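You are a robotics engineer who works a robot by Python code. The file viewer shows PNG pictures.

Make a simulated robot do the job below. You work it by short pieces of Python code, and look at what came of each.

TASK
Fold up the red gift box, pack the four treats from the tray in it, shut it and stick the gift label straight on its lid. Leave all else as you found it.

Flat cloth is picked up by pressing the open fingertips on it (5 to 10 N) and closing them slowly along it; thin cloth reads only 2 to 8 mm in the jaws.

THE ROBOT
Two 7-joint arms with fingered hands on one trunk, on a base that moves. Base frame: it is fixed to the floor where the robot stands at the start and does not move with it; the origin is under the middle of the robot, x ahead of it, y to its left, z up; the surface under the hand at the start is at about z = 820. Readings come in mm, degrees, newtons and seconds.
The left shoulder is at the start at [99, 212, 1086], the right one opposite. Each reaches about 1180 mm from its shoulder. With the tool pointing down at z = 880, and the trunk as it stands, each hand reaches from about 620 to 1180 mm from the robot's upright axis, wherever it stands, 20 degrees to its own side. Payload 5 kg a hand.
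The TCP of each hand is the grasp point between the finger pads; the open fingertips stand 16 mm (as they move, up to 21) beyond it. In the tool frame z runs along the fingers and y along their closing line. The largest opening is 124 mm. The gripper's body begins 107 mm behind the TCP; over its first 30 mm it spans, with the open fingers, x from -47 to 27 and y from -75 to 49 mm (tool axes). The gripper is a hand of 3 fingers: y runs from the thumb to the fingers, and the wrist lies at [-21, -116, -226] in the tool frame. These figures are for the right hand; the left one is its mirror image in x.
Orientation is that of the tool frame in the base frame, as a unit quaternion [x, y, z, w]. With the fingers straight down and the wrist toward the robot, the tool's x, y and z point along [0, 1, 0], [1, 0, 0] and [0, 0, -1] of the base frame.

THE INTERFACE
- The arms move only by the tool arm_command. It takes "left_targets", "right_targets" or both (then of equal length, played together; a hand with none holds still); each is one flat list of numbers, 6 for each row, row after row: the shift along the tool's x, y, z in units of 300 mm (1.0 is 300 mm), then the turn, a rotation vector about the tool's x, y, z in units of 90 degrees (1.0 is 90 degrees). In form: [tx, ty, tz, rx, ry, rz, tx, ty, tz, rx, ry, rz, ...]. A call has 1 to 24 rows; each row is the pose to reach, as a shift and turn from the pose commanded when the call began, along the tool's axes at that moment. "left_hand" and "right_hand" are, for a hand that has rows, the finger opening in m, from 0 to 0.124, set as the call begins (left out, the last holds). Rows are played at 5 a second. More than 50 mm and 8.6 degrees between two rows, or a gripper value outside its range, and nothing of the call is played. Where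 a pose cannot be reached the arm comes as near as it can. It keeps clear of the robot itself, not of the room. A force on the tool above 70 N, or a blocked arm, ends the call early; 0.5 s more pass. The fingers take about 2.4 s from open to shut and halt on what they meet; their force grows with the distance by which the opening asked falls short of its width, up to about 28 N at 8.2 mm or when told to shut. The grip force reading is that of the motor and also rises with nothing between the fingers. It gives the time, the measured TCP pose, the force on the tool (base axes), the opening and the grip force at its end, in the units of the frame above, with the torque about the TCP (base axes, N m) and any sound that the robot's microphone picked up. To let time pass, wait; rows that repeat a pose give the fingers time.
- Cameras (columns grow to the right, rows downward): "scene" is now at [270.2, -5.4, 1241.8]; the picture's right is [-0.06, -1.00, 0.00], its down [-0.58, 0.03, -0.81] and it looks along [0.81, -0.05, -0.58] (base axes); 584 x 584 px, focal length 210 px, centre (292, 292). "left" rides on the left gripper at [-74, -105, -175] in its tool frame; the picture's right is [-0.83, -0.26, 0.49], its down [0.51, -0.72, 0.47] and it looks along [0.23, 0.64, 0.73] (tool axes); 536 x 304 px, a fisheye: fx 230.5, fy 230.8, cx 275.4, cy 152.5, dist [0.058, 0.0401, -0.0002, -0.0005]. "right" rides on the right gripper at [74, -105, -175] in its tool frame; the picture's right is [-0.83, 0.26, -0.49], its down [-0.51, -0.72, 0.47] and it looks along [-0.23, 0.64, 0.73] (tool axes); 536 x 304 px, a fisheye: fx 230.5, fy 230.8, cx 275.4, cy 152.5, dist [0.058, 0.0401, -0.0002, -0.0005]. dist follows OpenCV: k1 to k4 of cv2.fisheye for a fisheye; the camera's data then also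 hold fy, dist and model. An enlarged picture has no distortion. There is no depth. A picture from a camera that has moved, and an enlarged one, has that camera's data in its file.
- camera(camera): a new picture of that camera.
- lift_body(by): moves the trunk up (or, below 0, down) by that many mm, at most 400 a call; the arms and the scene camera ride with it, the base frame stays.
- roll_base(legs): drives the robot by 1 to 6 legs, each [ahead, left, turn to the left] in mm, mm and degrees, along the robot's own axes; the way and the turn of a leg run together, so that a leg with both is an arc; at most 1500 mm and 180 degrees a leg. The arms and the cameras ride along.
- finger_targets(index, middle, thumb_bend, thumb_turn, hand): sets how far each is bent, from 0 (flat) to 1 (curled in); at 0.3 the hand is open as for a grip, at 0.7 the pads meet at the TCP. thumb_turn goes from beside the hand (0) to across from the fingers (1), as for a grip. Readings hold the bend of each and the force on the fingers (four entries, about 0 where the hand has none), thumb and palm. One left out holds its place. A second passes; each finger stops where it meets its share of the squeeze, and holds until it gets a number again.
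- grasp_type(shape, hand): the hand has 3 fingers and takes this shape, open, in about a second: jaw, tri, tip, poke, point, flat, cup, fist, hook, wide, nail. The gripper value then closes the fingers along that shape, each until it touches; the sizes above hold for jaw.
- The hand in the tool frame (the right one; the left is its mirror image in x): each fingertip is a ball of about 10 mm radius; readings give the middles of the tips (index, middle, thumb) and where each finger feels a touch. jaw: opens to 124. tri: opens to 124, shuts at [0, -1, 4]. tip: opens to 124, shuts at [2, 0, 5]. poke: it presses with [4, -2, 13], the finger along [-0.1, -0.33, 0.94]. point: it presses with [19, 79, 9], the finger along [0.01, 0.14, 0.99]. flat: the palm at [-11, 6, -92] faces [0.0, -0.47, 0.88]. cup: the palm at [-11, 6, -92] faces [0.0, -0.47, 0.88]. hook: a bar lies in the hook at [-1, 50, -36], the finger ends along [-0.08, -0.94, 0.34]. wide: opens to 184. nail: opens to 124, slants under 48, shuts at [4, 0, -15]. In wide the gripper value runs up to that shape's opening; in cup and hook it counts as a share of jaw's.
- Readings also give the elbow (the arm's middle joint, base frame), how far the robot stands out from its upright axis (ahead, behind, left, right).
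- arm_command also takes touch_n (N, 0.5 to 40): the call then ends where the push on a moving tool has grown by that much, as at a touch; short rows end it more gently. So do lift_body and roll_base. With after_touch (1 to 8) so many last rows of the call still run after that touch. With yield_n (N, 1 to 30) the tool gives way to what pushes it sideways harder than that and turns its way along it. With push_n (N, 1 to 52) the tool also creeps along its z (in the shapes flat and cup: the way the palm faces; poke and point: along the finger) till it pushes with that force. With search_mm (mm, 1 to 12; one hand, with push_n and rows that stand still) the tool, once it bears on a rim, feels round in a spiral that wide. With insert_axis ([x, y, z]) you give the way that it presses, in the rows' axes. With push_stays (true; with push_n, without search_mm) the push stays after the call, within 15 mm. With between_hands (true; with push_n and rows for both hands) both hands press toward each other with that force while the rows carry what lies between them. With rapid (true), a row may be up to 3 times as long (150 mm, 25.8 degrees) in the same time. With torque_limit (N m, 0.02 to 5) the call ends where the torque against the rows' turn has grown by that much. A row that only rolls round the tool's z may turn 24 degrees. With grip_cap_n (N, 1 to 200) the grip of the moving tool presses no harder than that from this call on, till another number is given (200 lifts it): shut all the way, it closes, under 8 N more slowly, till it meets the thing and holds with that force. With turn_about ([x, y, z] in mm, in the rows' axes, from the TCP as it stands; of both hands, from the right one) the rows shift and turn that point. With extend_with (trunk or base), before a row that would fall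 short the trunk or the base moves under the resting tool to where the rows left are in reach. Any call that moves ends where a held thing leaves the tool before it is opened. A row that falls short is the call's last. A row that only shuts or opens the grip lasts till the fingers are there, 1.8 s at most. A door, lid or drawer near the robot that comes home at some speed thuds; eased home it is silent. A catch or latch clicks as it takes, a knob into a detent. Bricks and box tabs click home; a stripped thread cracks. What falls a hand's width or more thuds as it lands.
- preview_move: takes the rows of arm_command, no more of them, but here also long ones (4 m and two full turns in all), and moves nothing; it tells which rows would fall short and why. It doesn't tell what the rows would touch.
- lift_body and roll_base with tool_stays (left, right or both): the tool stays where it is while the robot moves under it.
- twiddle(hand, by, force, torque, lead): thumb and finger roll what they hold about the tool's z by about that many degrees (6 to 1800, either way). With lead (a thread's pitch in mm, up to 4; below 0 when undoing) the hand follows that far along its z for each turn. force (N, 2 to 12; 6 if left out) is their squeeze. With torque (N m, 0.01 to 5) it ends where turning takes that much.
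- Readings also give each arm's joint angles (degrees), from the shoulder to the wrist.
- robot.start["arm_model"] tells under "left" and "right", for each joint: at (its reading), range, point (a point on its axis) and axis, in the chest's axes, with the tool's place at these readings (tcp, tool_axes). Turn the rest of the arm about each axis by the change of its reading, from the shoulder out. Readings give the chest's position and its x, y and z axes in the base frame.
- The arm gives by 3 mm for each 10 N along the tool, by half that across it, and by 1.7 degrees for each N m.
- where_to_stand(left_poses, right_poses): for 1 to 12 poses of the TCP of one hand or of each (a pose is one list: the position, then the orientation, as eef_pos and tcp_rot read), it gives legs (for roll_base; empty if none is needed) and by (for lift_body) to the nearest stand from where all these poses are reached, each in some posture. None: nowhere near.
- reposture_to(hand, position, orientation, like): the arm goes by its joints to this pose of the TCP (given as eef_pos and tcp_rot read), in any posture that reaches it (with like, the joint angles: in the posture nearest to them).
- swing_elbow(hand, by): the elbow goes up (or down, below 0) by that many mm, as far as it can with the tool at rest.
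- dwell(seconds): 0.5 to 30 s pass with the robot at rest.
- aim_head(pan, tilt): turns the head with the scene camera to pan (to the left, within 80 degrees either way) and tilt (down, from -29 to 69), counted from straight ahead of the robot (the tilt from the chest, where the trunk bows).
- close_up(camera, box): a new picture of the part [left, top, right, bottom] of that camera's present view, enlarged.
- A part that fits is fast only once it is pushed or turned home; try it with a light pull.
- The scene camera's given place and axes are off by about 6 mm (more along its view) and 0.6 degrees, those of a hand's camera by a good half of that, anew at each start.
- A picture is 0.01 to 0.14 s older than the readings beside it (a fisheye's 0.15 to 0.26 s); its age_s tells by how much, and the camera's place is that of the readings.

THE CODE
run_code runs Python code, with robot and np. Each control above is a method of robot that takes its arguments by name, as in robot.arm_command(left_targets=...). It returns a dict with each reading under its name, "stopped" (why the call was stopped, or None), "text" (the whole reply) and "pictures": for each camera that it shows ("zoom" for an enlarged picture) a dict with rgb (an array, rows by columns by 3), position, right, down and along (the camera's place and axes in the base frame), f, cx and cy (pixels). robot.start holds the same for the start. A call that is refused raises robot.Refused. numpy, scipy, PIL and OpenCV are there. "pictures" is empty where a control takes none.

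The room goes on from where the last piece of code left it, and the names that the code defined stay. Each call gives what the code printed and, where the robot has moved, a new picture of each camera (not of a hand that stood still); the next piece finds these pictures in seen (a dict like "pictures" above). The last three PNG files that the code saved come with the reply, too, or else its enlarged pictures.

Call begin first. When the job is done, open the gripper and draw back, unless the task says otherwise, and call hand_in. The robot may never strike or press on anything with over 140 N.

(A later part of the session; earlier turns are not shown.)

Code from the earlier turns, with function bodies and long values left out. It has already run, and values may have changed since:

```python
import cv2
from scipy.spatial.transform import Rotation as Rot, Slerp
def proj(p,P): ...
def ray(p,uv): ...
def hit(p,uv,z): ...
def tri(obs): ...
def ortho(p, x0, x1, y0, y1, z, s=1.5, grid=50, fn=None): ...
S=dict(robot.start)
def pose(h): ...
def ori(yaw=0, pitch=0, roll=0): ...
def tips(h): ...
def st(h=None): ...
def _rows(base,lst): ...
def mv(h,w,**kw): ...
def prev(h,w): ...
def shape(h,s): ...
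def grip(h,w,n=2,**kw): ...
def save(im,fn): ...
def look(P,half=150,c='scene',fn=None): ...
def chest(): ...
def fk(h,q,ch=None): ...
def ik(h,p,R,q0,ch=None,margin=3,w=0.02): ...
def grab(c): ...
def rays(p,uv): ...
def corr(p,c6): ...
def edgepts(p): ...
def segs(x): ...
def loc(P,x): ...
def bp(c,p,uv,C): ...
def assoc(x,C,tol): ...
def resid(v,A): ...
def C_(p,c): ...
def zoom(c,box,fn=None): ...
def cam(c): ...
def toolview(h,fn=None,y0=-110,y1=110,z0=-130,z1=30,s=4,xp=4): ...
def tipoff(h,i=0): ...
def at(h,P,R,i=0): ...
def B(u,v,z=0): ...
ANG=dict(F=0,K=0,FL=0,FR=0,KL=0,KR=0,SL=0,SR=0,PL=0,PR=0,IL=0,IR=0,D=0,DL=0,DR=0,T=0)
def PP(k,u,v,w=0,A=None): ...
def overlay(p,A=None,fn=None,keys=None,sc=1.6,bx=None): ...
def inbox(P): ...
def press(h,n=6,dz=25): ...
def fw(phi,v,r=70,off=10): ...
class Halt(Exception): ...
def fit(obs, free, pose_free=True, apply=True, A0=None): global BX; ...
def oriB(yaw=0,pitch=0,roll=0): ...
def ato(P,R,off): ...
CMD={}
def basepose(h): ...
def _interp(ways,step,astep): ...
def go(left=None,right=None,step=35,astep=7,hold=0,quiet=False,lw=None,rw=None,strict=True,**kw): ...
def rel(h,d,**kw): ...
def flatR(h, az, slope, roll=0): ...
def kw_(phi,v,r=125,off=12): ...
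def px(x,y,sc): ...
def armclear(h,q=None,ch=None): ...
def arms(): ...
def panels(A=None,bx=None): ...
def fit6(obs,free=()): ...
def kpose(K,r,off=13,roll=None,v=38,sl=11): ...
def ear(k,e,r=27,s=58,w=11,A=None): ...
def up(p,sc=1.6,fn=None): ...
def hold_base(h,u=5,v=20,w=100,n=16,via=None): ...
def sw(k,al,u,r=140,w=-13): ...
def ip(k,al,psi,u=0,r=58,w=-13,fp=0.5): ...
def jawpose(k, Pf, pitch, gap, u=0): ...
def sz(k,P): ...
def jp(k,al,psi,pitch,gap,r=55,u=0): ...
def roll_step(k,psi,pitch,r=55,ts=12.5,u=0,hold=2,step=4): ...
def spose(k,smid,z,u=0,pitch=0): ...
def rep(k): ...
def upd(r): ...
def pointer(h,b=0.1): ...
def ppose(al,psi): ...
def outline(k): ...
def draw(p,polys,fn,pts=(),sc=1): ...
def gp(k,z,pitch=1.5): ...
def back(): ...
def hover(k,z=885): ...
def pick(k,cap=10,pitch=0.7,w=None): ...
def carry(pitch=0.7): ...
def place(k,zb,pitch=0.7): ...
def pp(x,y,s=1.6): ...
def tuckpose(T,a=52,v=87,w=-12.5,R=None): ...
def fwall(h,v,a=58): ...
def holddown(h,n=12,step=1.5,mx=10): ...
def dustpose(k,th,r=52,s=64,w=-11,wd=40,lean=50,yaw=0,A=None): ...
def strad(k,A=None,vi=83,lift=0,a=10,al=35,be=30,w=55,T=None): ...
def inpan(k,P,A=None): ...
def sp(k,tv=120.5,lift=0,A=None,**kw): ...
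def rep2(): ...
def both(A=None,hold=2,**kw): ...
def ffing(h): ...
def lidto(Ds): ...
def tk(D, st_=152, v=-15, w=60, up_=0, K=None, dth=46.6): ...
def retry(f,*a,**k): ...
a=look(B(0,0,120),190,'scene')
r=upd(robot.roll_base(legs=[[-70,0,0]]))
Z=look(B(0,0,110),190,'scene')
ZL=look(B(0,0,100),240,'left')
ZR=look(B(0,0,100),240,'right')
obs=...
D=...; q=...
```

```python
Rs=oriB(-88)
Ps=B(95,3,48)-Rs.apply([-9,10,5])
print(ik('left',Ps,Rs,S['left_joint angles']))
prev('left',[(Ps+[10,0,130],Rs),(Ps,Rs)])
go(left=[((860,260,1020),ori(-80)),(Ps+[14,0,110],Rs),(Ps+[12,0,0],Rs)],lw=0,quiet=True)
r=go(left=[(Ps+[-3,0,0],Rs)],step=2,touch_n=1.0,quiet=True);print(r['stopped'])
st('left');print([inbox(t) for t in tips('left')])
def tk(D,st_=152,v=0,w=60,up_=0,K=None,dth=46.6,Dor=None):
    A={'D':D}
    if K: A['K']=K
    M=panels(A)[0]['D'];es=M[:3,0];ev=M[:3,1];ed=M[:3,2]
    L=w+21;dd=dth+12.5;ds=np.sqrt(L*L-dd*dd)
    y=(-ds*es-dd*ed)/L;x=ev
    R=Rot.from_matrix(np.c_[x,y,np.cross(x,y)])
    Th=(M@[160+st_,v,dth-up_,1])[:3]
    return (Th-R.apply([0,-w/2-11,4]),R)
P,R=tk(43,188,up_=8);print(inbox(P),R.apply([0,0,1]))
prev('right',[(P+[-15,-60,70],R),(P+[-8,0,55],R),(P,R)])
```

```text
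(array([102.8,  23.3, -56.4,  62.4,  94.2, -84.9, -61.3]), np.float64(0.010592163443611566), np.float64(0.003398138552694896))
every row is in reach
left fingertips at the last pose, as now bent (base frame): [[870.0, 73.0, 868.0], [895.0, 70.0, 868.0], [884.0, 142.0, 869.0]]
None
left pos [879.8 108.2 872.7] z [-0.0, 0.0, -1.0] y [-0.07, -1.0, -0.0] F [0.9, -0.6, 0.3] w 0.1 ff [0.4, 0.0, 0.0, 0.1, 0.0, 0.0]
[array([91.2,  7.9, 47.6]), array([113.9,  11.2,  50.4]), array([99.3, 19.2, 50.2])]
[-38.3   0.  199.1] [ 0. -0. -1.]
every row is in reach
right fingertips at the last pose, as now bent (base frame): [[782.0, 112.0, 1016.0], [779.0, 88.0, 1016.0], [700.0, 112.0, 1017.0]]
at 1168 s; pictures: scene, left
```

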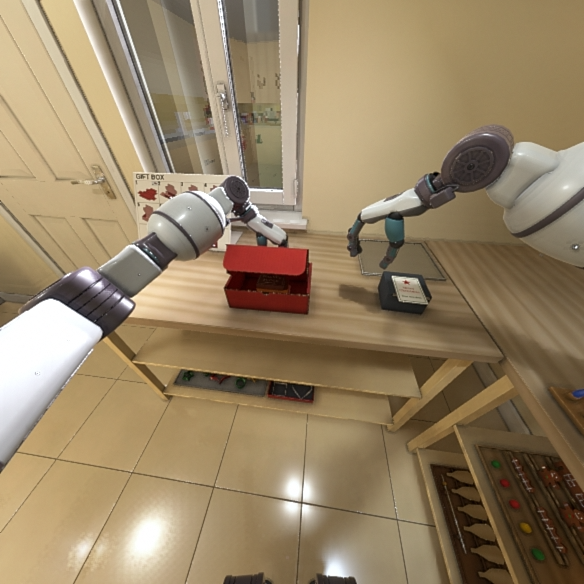

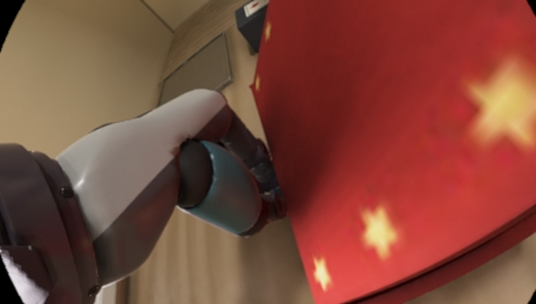

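```python
rel('left',(2,0,0),quiet=True)
go(right=[((715,-100,1085),ori(15)),(P+[-8,0,55],R),(P,R)],quiet=True,step=25)
def rep1():
    print('  R',np.round(S.get('right_mean force',S['right_ft_force']),1),[S['right_finger forces'][i] for i in (0,1,4)],' L',np.round(S['left_ft_force'],1),S['left_finger forces'][0],[inbox(t).round(0).tolist() for t in tips('right')])
rep1()
for D,s_ in ((43,184),(47,182),(51,180),(54,178)):
    retry(go,right=[tk(D,s_)],quiet=True,step=5,astep=3,hold=2);print(D,s_,end='');rep1()
A={'D':54,'T':75}
a=look(PP('T',340,0,0,A),170,'right');overlay(a,A,fn='/tmp/b.png',sc=1.3)
a=look(PP('T',340,0,0,A),170,'scene');overlay(a,A,fn='/tmp/c.png',sc=1.3,keys=['D','T','F'])
```

```text
R [-0.1 -0.2  0.2] [0.0, 0.0, 0.0]  L [-0.1  0.2 -0.1] 0.0 [[3.0, 9.0, 197.0], [1.0, -15.0, 197.0], [-78.0, 1.0, 197.0]]
43 184  R [0.2 0.5 0.8] [0.1, 0.1, 0.0]  L [ 0.6 -0.2 -0.1] 0.0 [[-2.0, 8.0, 186.0], [-2.0, -16.0, 186.0], [-84.0, -0.0, 187.0]]
47 182  R [ 0.6 -0.1  1.3] [0.6, 0.8, 0.1]  L [-0.3 -0.4 -0.4] 0.0 [[-7.0, 7.0, 180.0], [-6.0, -17.0, 180.0], [-88.0, -1.0, 175.0]]
51 180  R [-0.3  0.3  1.6] [0.5, 0.4, 0.8]  L [ 0.2 -0.6 -0.7] 0.0 [[-12.0, 9.0, 173.0], [-11.0, -16.0, 173.0], [-92.0, 0.0, 161.0]]
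54 178  R [-0.9 -0.4  2.2] [0.2, 1.7, 0.9]  L [ 0.4  0.1 -0.1] 0.1 [[-15.0, 10.0, 164.0], [-14.0, -14.0, 163.0], [-95.0, 2.0, 150.0]]
at 1178 s; pictures: scene, right, b.png, c.png
```

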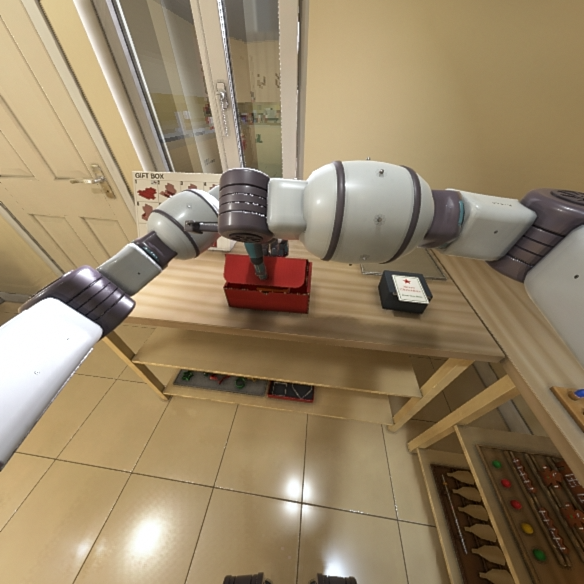

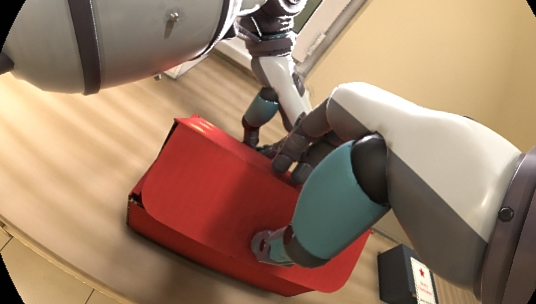

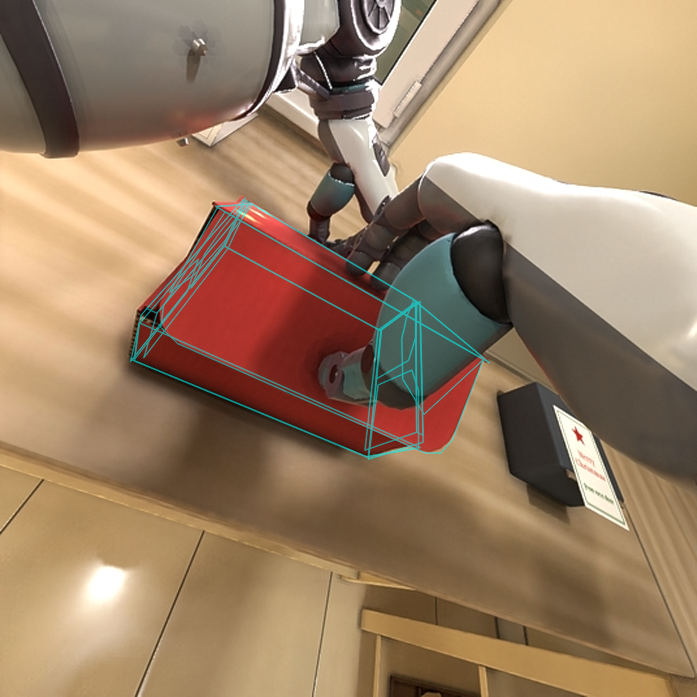

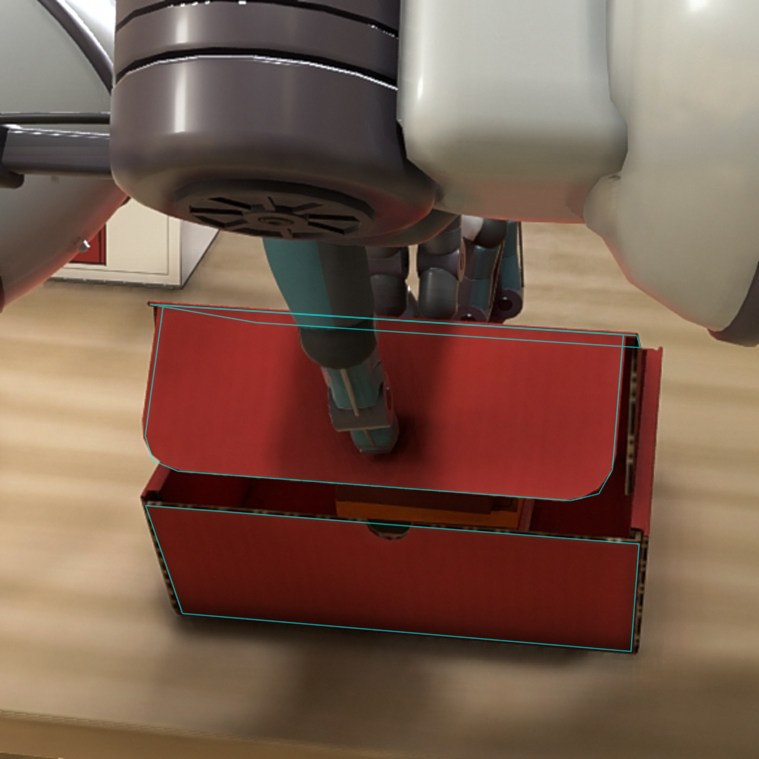

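```python
for D,s_ in ((54,170),(54,162),(54.5,156),(55,151)):
    retry(go,right=[tk(D,s_)],quiet=True,step=4,astep=3,hold=2);print(D,s_,end='');rep1()
A={'D':55,'T':105}
a=look(PP('T',340,0,0,A),170,'right');overlay(a,A,fn='/tmp/b.png',sc=1.5,keys=['D','T','F'])
b=look(PP('T',340,0,0,A),170,'scene');overlay(b,A,fn='/tmp/c.png',sc=1.5,keys=['D','T','F'])
```

```text
54 170  R [-1.2  0.3  1.7] [0.4, 1.3, 1.5]  L [-0.2  0.   0.5] 0.0 [[-9.0, 9.0, 161.0], [-9.0, -16.0, 160.0], [-89.0, 1.0, 146.0]]
54 162  R [-1.4 -0.5  2.6] [0.2, 1.1, 2.5]  L [-0.2  0.1 -0.1] 0.0 [[-4.0, 9.0, 154.0], [-2.0, -13.0, 156.0], [-83.0, 2.0, 141.0]]
54.5 156  R [-1.8 -0.   2. ] [0.1, 0.7, 2.6]  L [-0.6  0.4  0.2] 0.0 [[1.0, 10.0, 151.0], [1.0, -14.0, 151.0], [-79.0, 2.0, 136.0]]
55 151  R [-2.6  0.3  2.4] [0.1, 0.0, 3.3]  L [ 0.8 -0.7  0. ] 0.2 [[5.0, 9.0, 147.0], [5.0, -16.0, 147.0], [-74.0, 1.0, 132.0]]
at 1182 s; pictures: scene, right, b.png, c.png
```

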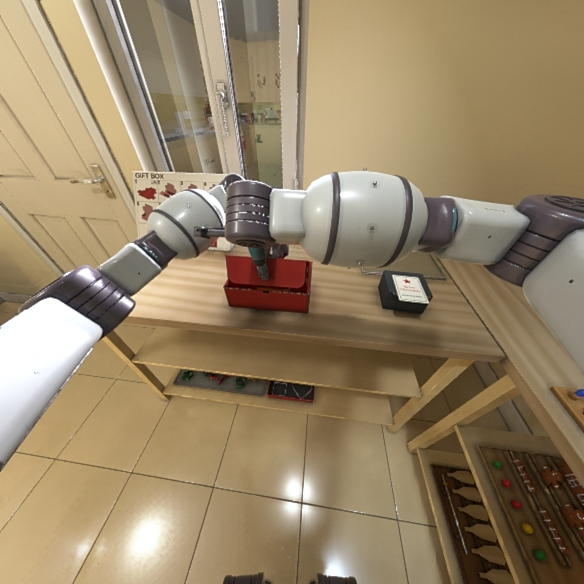

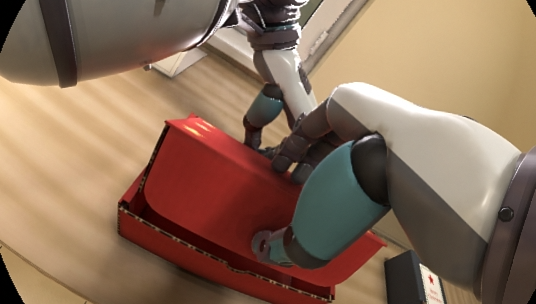

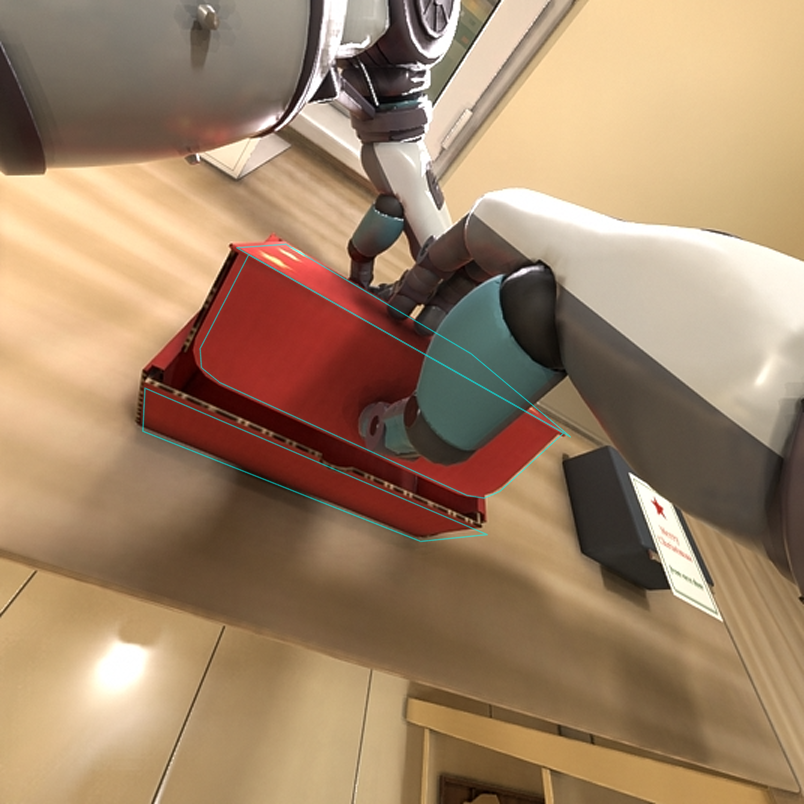

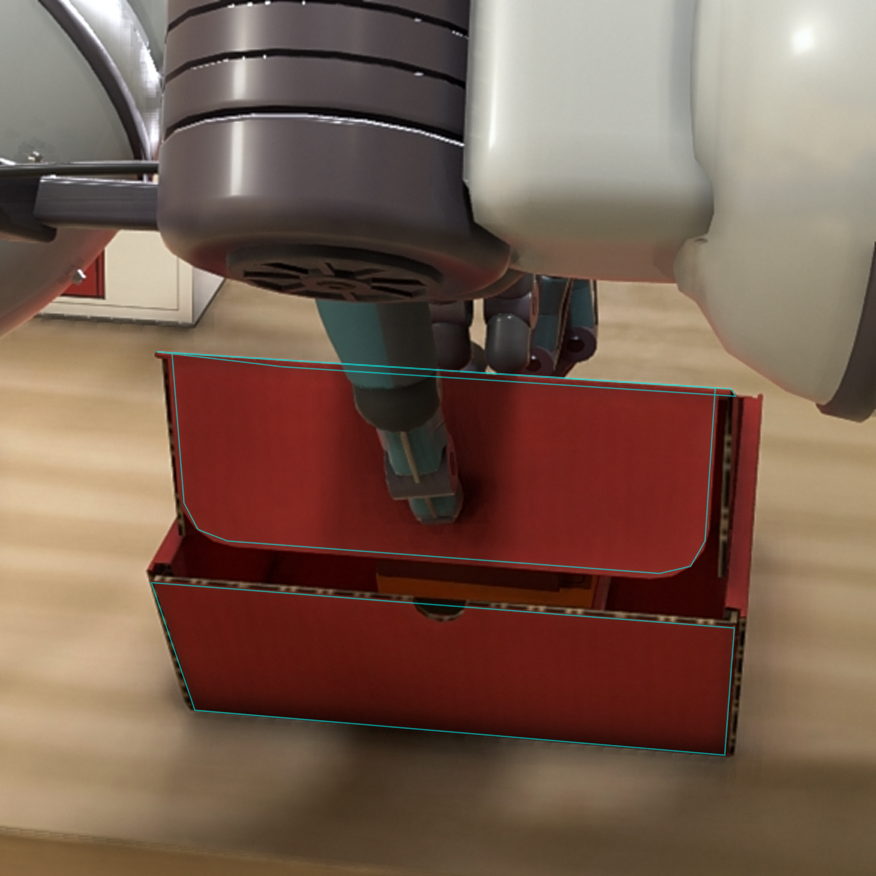

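```python
for D,s_ in ((57.5,149.5),(60,149),(62.5,149),(65,149.5)):
    retry(go,right=[tk(D,s_)],quiet=True,step=4,astep=3,hold=2);print(D,s_,end='');rep1()
    if S['right_mean force'][2]>7.5: break
A={'D':D,'T':105}
a=look(PP('T',340,0,0,A),170,'right');up(a,1.5,'/tmp/b.png')
b=look(PP('T',340,0,0,A),170,'scene');overlay(b,A,fn='/tmp/c.png',sc=1.5,keys=['D','T'])
```

```text
57.5 149.5  R [-3.1  0.3  2.5] [0.1, 0.1, 3.3]  L [-0.1 -0.3  0.3] 0.3 [[4.0, 10.0, 144.0], [4.0, -14.0, 144.0], [-74.0, 2.0, 125.0]]
60 149  R [-3.   0.3  2.4] [0.1, 0.0, 3.4]  L [ 0.1  0.  -0.2] 0.4 [[1.0, 10.0, 139.0], [1.0, -14.0, 139.0], [-77.0, 2.0, 116.0]]
62.5 149  R [-2.3 -0.3  2.2] [0.2, 0.1, 2.8]  L [ 0.8 -0.2 -0.2] 0.6 [[0.0, 10.0, 137.0], [-0.0, -14.0, 137.0], [-77.0, 1.0, 112.0]]
65 149.5  R [-1.6  0.7  1.8] [0.1, 0.4, 2.7]  L [ 0.5 -1.2  0.1] 0.6 [[-3.0, 9.0, 132.0], [-3.0, -14.0, 132.0], [-79.0, 1.0, 104.0]]
at 1186 s; pictures: scene, right, b.png, c.png
```

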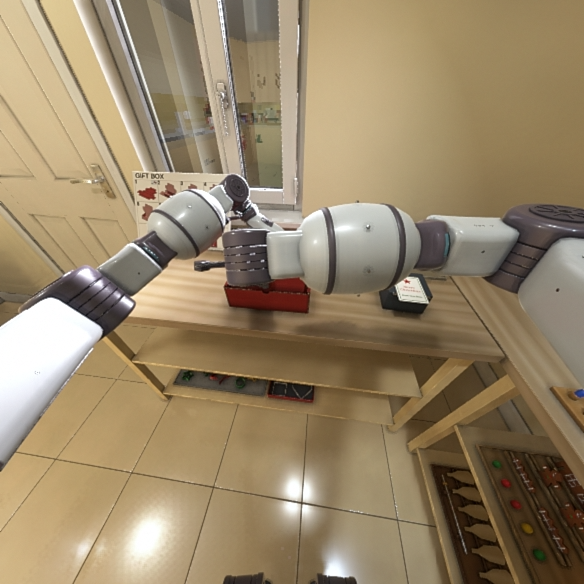

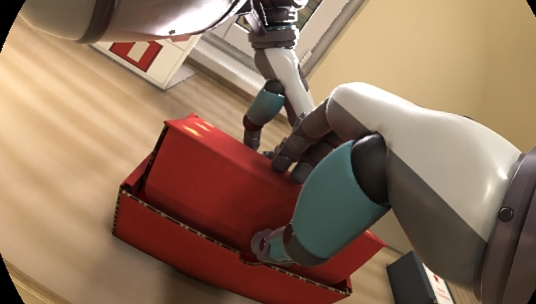

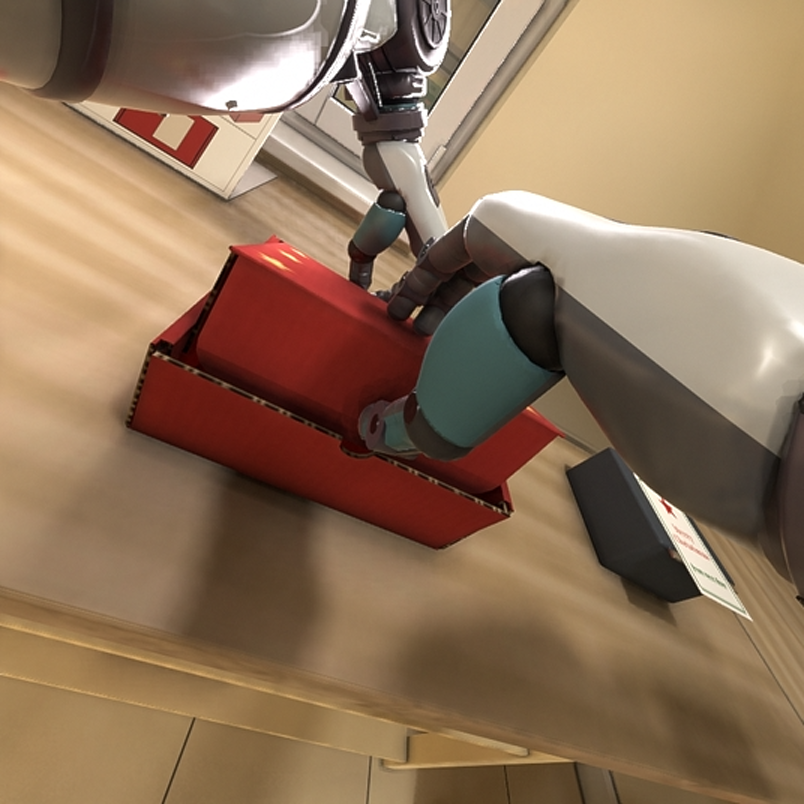

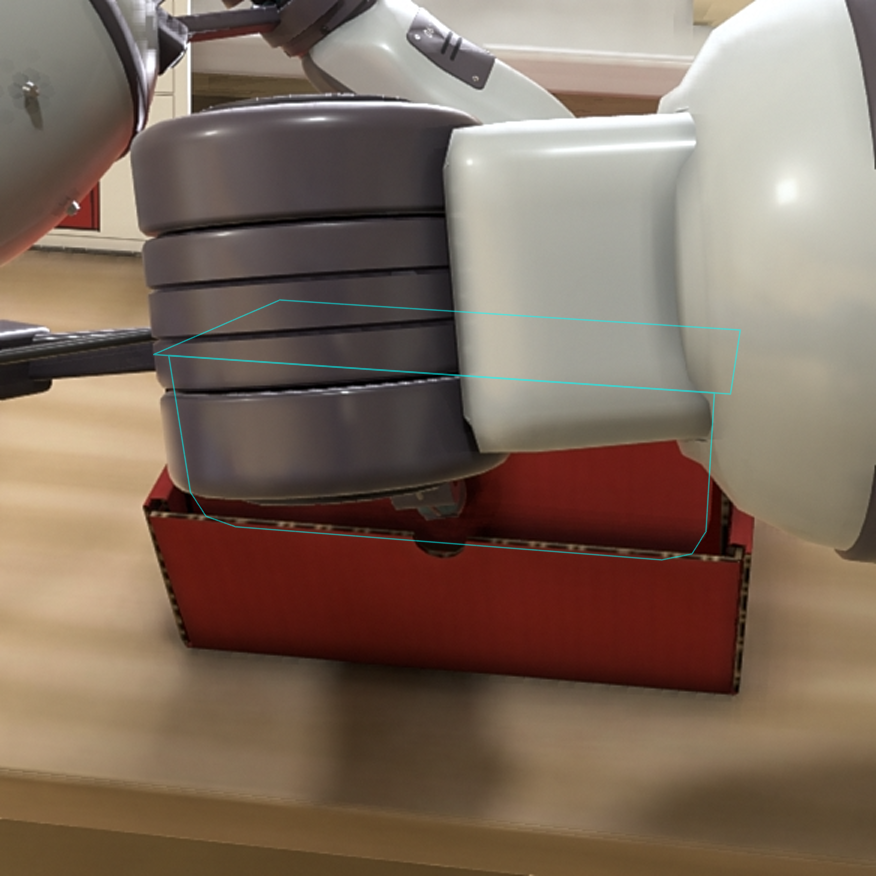

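```python
retry(go,right=[tk(68,150)],quiet=True,step=4,astep=3,hold=2);rep1()
def lp(D,sf,pitch,v=0,w=60,K=None):
    R=oriB(0,pitch);A={'D':D}
    if K: A['K']=K
    return (PP('D',160+sf,v,-13,A)-R.apply([-3.5,w/2+10,5]),R)
for D,sf,pt in ((69,104,19),(70,113,13),(75,118,8),(80,120,6),(84,120,6),(87,120,6)):
    retry(go,right=[lp(D,sf,pt)],quiet=True,step=4,astep=3,hold=2);print(D,end='');rep1()
    if S['right_mean force'][2]>9: break
a=look(B(-40,0,80),170,'right');up(a,1.5,'/tmp/b.png')
a=look(B(20,0,80),170,'left');up(a,1.5,'/tmp/c.png')
```

```text
R [-1.8  0.6  2.7] [0.4, 0.8, 2.0]  L [ 1.3 -0.1  0.1] 0.8 [[-5.0, 9.0, 129.0], [-5.0, -15.0, 130.0], [-80.0, 1.0, 97.0]]
69  R [ 1.5 -0.1  1.7] [0.7, 2.6, 0.0]  L [0.5 0.6 1.3] 0.5 [[-15.0, 11.0, 134.0], [-14.0, -12.0, 134.0], [-91.0, 3.0, 110.0]]
70  R [ 2.1 -0.1  1.8] [0.0, 2.6, 0.0]  L [0.2 0.5 0.2] 0.1 [[-25.0, 13.0, 134.0], [-24.0, -10.0, 134.0], [-103.0, 4.0, 118.0]]
75  R [ 0.  -0.1  0.9] [0.0, 0.4, 0.0]  L [ 0.1  0.  -0.4] 0.2 [[-35.0, 12.0, 124.0], [-35.0, -12.0, 126.0], [-114.0, 4.0, 116.0]]
80  R [1.3 0.2 1.9] [0.0, 2.2, 0.1]  L [ 0.6 -0.6  0.1] 0.1 [[-38.0, 12.0, 119.0], [-36.0, -12.0, 119.0], [-117.0, 4.0, 112.0]]
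84  R [0.6 0.5 1.1] [0.1, 0.2, 0.0]  L [-0.2  0.9  0.3] 0.0 [[-40.0, 13.0, 110.0], [-42.0, -12.0, 109.0], [-119.0, 4.0, 103.0]]
87  R [-0.   1.   1.4] [0.1, 1.1, 0.0]  L [ 0.6  0.5 -0.5] 0.2 [[-43.0, 11.0, 103.0], [-42.0, -12.0, 103.0], [-122.0, 3.0, 97.0]]
at 1194 s; pictures: scene, right, b.png, c.png
```

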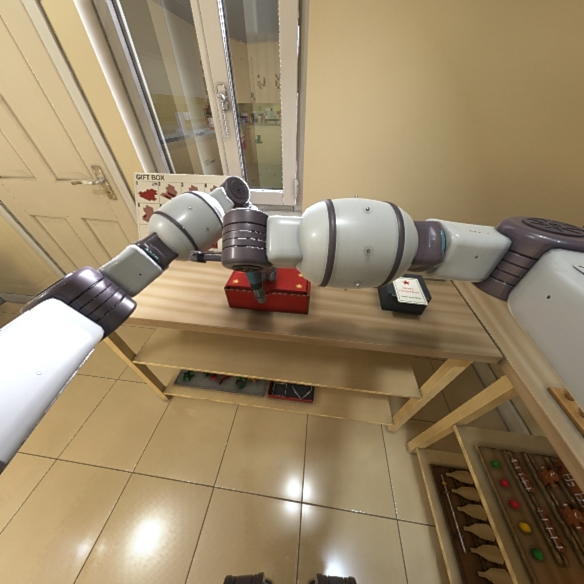

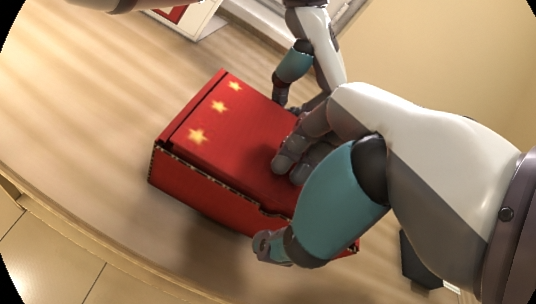

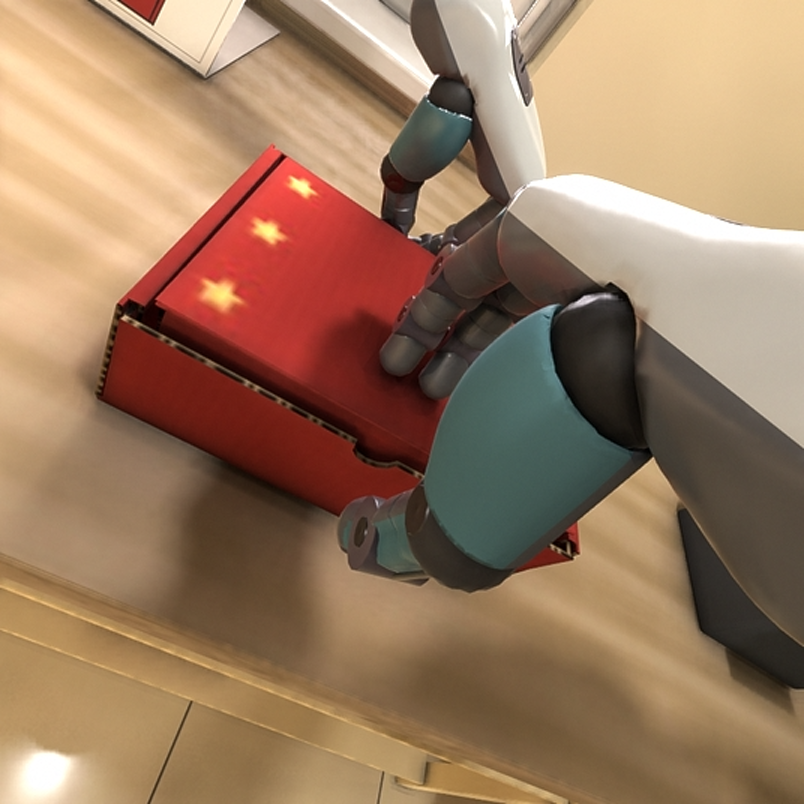

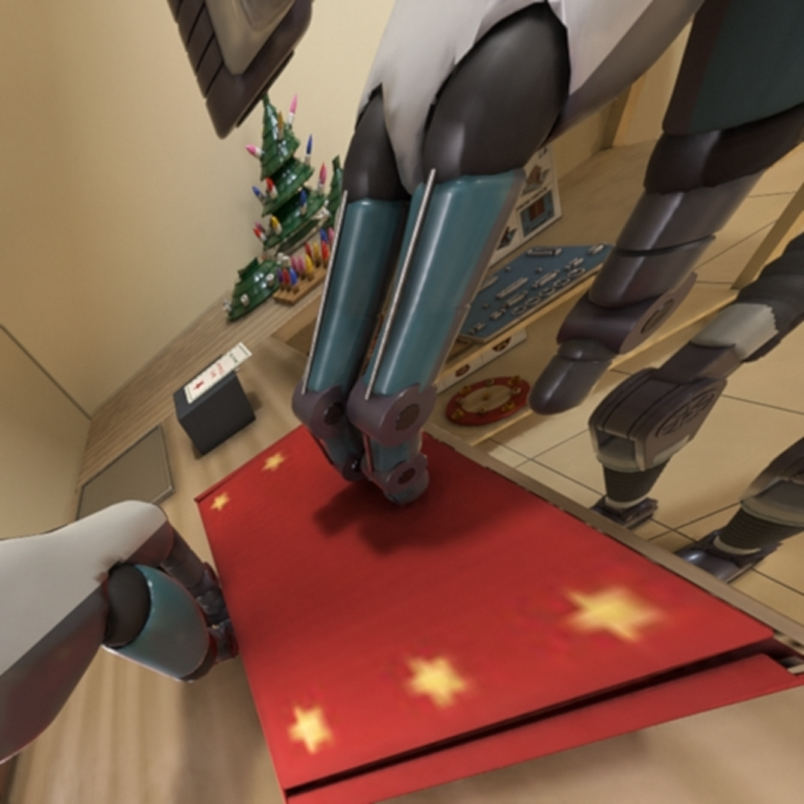

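```python
for i in range(9):
    rel('right',(0,0,-1.8),quiet=True,hold=2);print(i,end='');rep1()
    if S['right_mean force'][2]>6: break
r=upd(robot.dwell(seconds=6));rep1()
rel('right',(0,0,12),quiet=True,step=2);
rel('right',(-10,0,70),quiet=True)
rel('left',(12,0,0),quiet=True);rel('left',(0,0,110),quiet=True)
go(left=[((820,300,1020),ori(-70)),((720,380,990),ori(-40))],right=[((700,-40,1010),ori(15)),((720,-160,990),ori(45))],quiet=True)
Z=look(B(0,0,60),170,'scene');up(Z,1.6,'/tmp/a.png')
ZL=look(B(0,0,60),220,'left');up(ZL,1.6,'/tmp/b.png')
ZR=look(B(0,0,60),220,'right');up(ZR,1.6,'/tmp/c.png')
```

```text
0  R [-0.2  0.5  1.2] [0.0, 1.7, 0.0]  L [-0.1 -0.1  0. ] 0.2 [[-43.0, 12.0, 103.0], [-42.0, -12.0, 102.0], [-122.0, 3.0, 96.0]]
1  R [-0.5  0.5  1.3] [0.0, 0.7, 0.1]  L [ 0.8 -1.2  0.4] 0.2 [[-43.0, 11.0, 101.0], [-42.0, -13.0, 100.0], [-123.0, 3.0, 94.0]]
2  R [-0.2 -0.4  1. ] [0.4, 0.6, 0.0]  L [ 0.  -0.1 -0.3] 0.1 [[-43.0, 12.0, 100.0], [-42.0, -12.0, 100.0], [-122.0, 3.0, 93.0]]
3  R [-0.7 -0.2  1.2] [0.7, 0.6, 0.1]  L [-0.7 -0.6  0.1] 0.1 [[-43.0, 12.0, 96.0], [-42.0, -13.0, 96.0], [-122.0, 3.0, 91.0]]
4  R [0.1 0.  1.5] [0.0, 1.1, 0.2]  L [ 0.4  0.3 -0.6] 0.0 [[-44.0, 11.0, 96.0], [-44.0, -12.0, 96.0], [-124.0, 3.0, 89.0]]
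5  R [-0.  -0.3  0.9] [0.0, 0.1, 0.1]  L [0.3 0.9 0.2] 0.2 [[-42.0, 11.0, 93.0], [-43.0, -13.0, 93.0], [-122.0, 3.0, 86.0]]
6  R [-0.8 -0.4  1.4] [0.0, 2.2, 0.2]  L [ 0.3 -0.3  0.6] 0.2 [[-42.0, 11.0, 93.0], [-43.0, -13.0, 93.0], [-123.0, 2.0, 87.0]]
7  R [-0.  -0.3  5.8] [4.7, 1.4, 0.0]  L [ 0.3 -0.2  0.5] 0.4 [[-43.0, 11.0, 94.0], [-43.0, -13.0, 93.0], [-123.0, 2.0, 87.0]]
8  R [ 0.3 -0.1  8.9] [1.0, 7.1, 0.1]  L [ 0.2 -0.5 -0.4] 0.4 [[-45.0, 13.0, 93.0], [-43.0, -12.0, 93.0], [-124.0, 4.0, 84.0]]
  R [ 0.3 -0.3  8.9] [3.8, 4.6, 0.1]  L [ 0.7 -0.2  0.3] 0.4 [[-43.0, 11.0, 92.0], [-44.0, -12.0, 93.0], [-123.0, 3.0, 85.0]]
at 1216 s; pictures: scene, right, left, a.png, b.png, c.png
```

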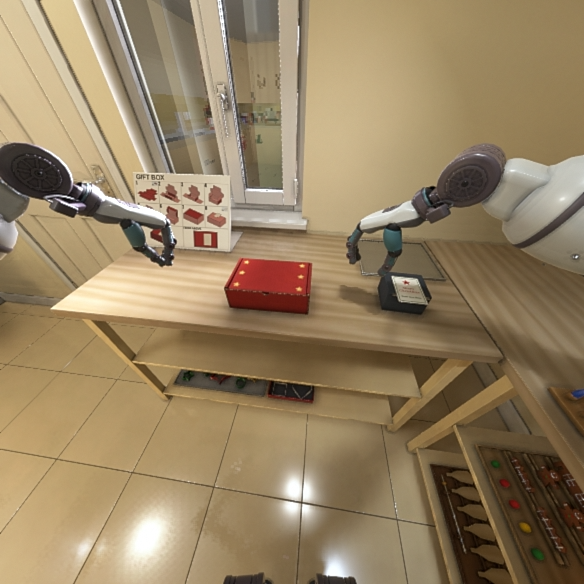

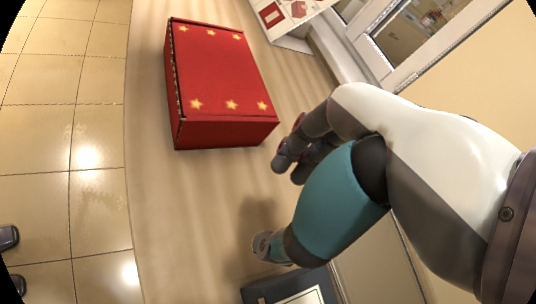

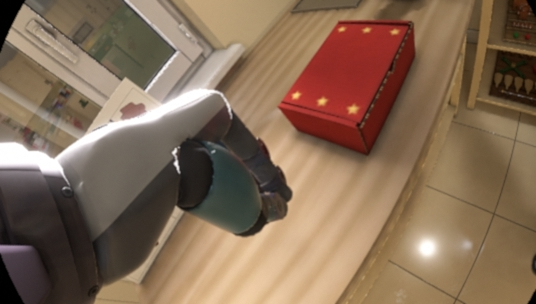

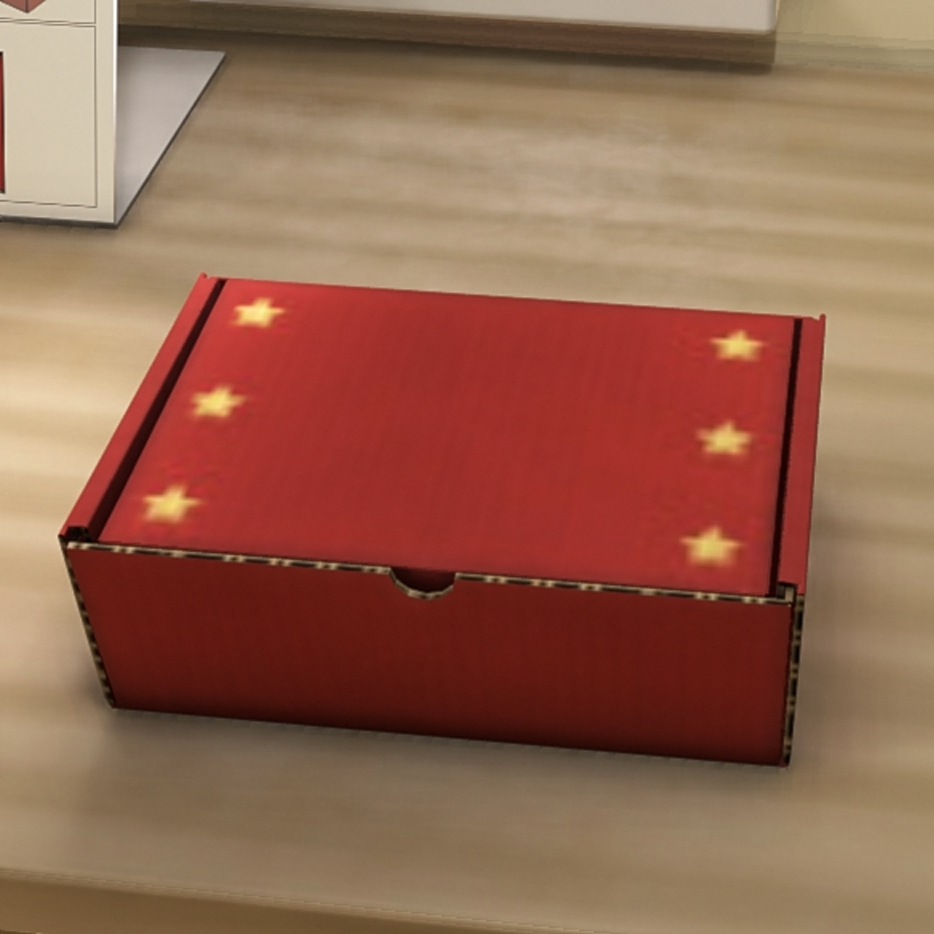

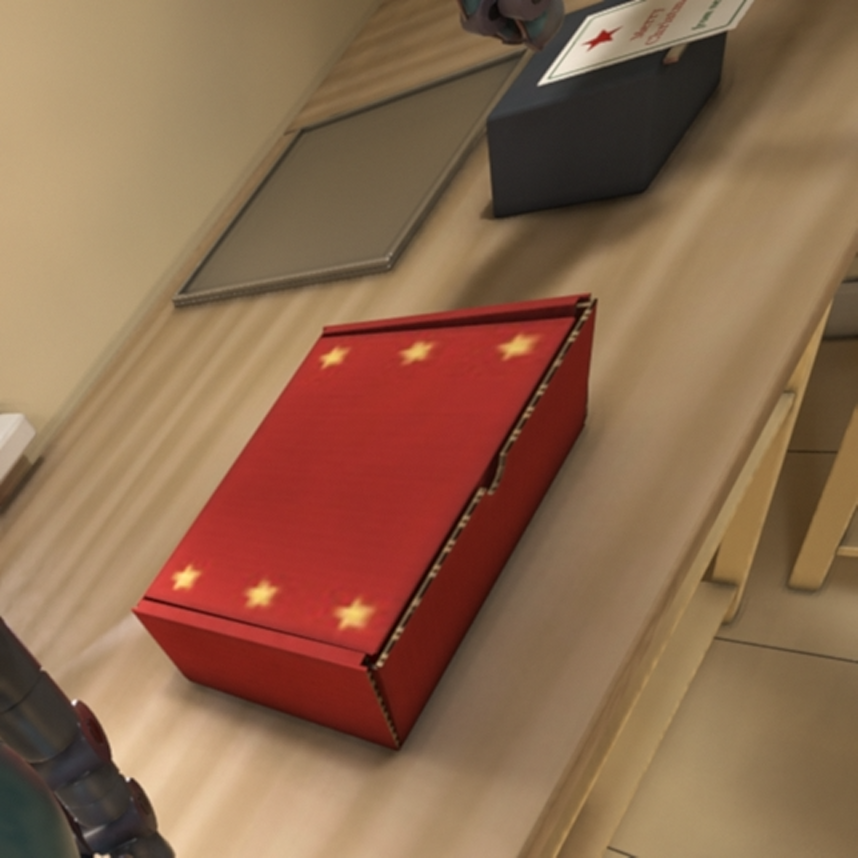

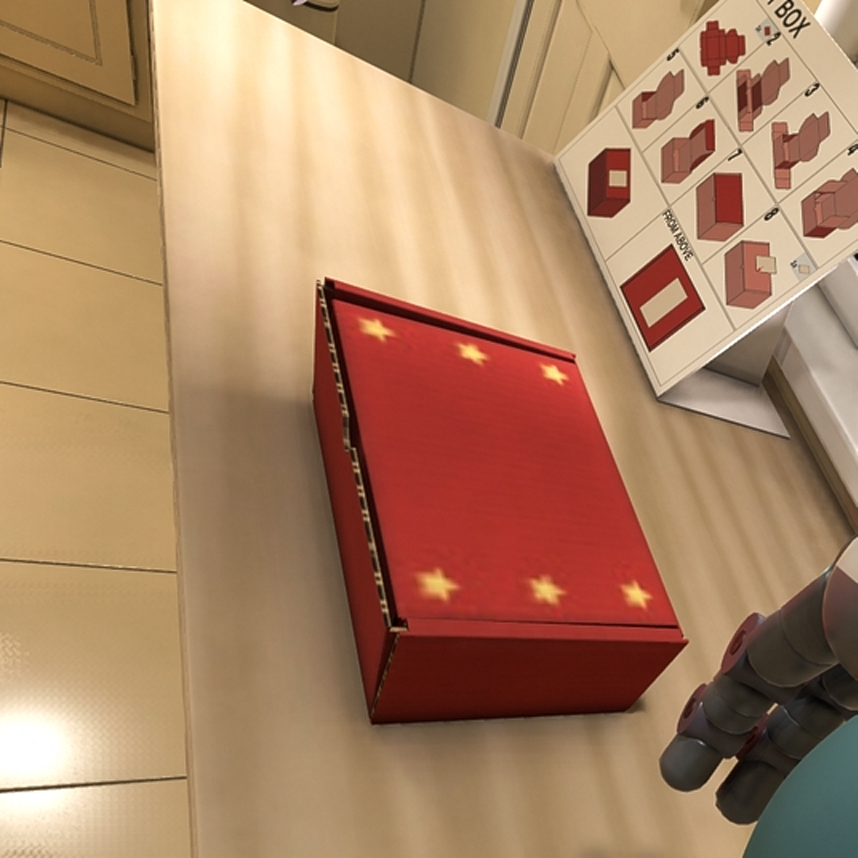

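```python
go(left=[((820,430,1000),ori(-25,25))],quiet=True)
cz=zoom('scene',[180,216,234,254],'/tmp/a.png')
cl=look([1058,375,870],110,'left');up(cl,1.5,'/tmp/b.png')
d=look([735,-305,880],100,'scene');up(d,1.4,'/tmp/c.png')
```

```text
at 1218 s; pictures: scene, left, a.png, b.png, c.png
```

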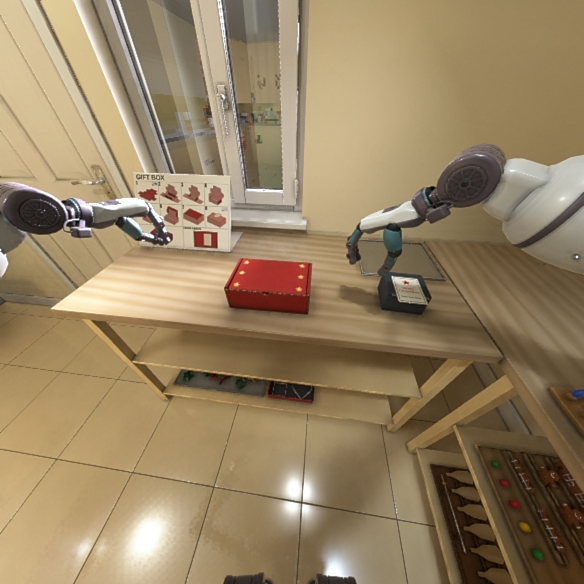

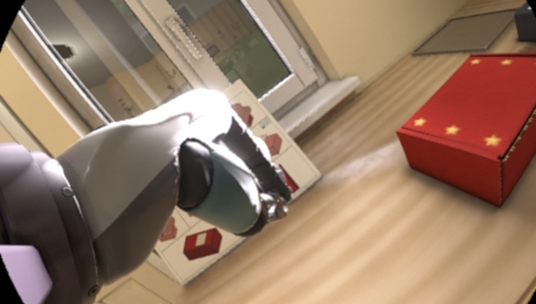

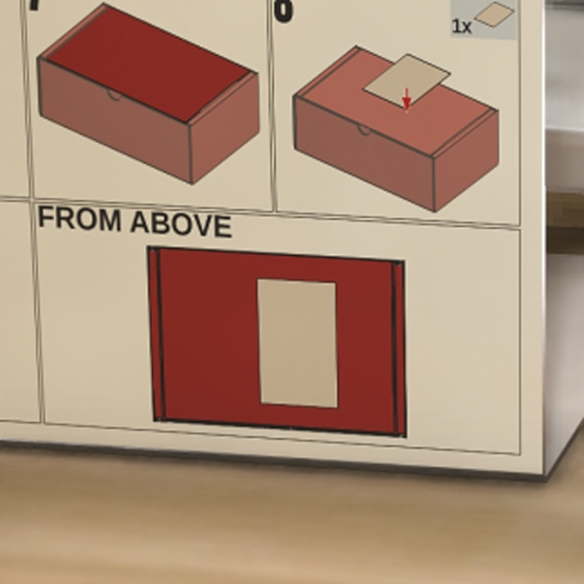

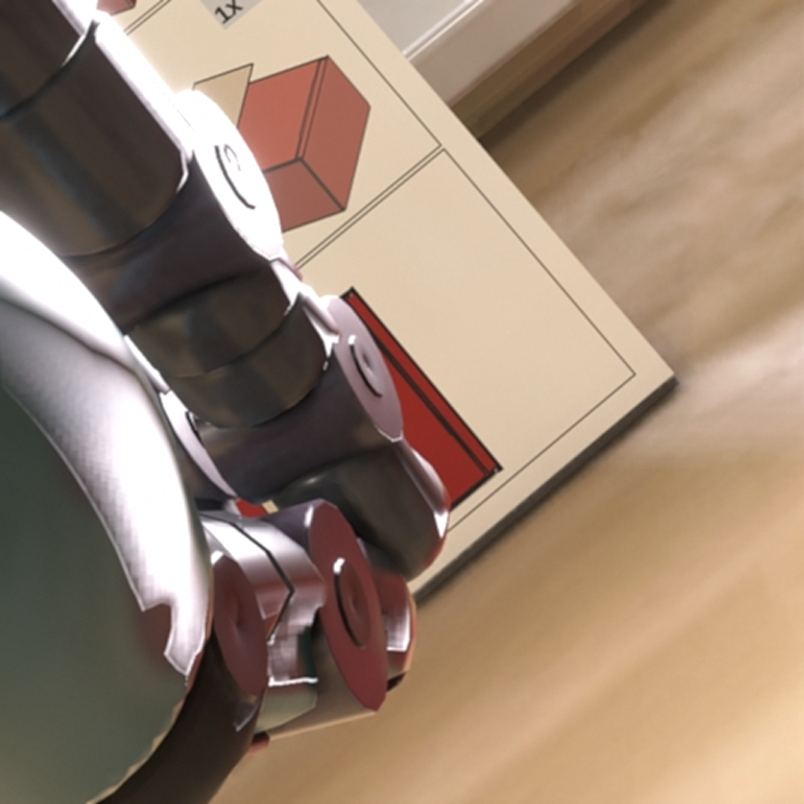

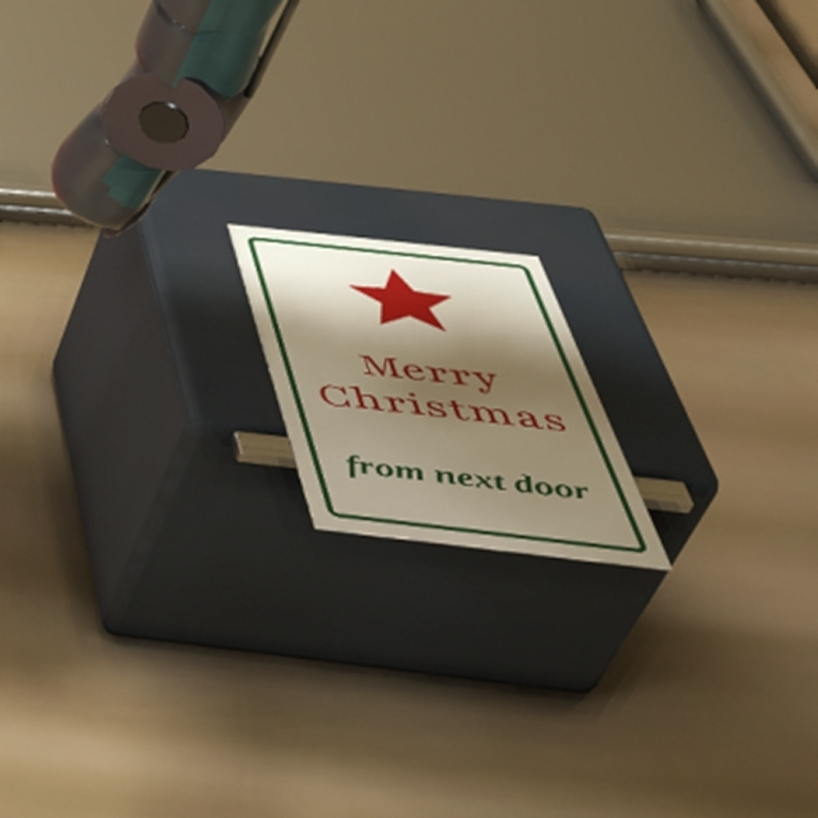

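```python
Hh=cv2.getPerspectiveTransform(np.float32([(148,246),(405,261),(406,437),(153,421)]),np.float32([(80,122.5),(80,-122.5),(-80,-122.5),(-80,122.5)]))
Lq=cv2.perspectiveTransform(np.float32([[(257,278),(336,282),(338,408),(261,404)]]),Hh)[0];print(Lq,Lq.mean(0))
ANG.update(D=92,T=88,DL=90,DR=90,K=89)
obs=[(Z,1.6,[('F',-159.5,119,68,545),('F',-159.5,-119,793,602),('B',-79,121,112,707),('B',-79,-121,787,766),('SL',79.5,204,203,273),('SR',79.5,-204,824,315),('D',313,111,100,540),('D',313,-111,770,592)]),
(ZL,1.6,[('F',-159.5,-119,595,302),('F',-159.5,119,377,667),('B',-79,122,398,749),('B',79,122,190,681),('SL',79.5,204,133,611),('D',313,-111,577,318)]),
(ZR,1.6,[('F',-159.5,119,319,284),('F',-159.5,-119,392,629),('B',-79,-122,372,722),('B',79,-122,628,710),('SR',79.5,-204,688,641),('D',313,111,330,298)])]
fit(obs,['F','K','D'])
for n,L in dict(sfl=[(Z,171,503),(ZL,354,614),(ZR,375,328)],sfr=[(Z,711,547),(ZL,518,346),(ZR,436,585)],sbl=[(Z,259,314),(ZL,186,577),(ZR,554,373)],sbr=[(Z,737,346),(ZL,333,357),(ZR,636,594)]).items():
    X,res=tri([(p,pp(x,y)) for p,x,y in L]);print(n,X.round(1),inbox(X),res.round(1))
go(left=[((740,400,1000),ori(-40))],right=[((700,-340,1000),ori(20))],quiet=True)
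d1=look([735,-305,880],100,'scene');up(d1,1.4,'/tmp/a.png')
d2=look([735,-305,880],130,'right');up(d2,1.5,'/tmp/b.png')
```

```text
[[ 56.9  18.6]
 [ 57.5 -56.8]
 [-57.2 -57.3]
 [-57.9  17.1]] [ -0.2 -19.6]
BX [780.4 103.2  -5.6] {'F': 86.5, 'K': 90.8, 'D': 90.7} res [0.4 0.3 0.5 0.6 1.3 2.5 1.7 1.9 4.5 4.1 3.8 5.1 6.9 3.4 3.2 1.9 1.3 2.4 4.4 0.6]
sfl [735.2 202.4 900. ] [-54.7  94.4  79.5] [1.9 1.7 0.2]
sfr [715.9  18.1 899.9] [-55.9 -90.9  79.4] [1.7 1.4 0.5]
sbl [846.5 191.1 902.7] [57.2 93.9 82.2] [1.  1.1 0.3]
sbr [827.7   7.2 902.9] [ 56.4 -90.9  82.4] [1.1 0.8 0.4]
at 1220 s; pictures: scene, right, left, a.png, b.png
```

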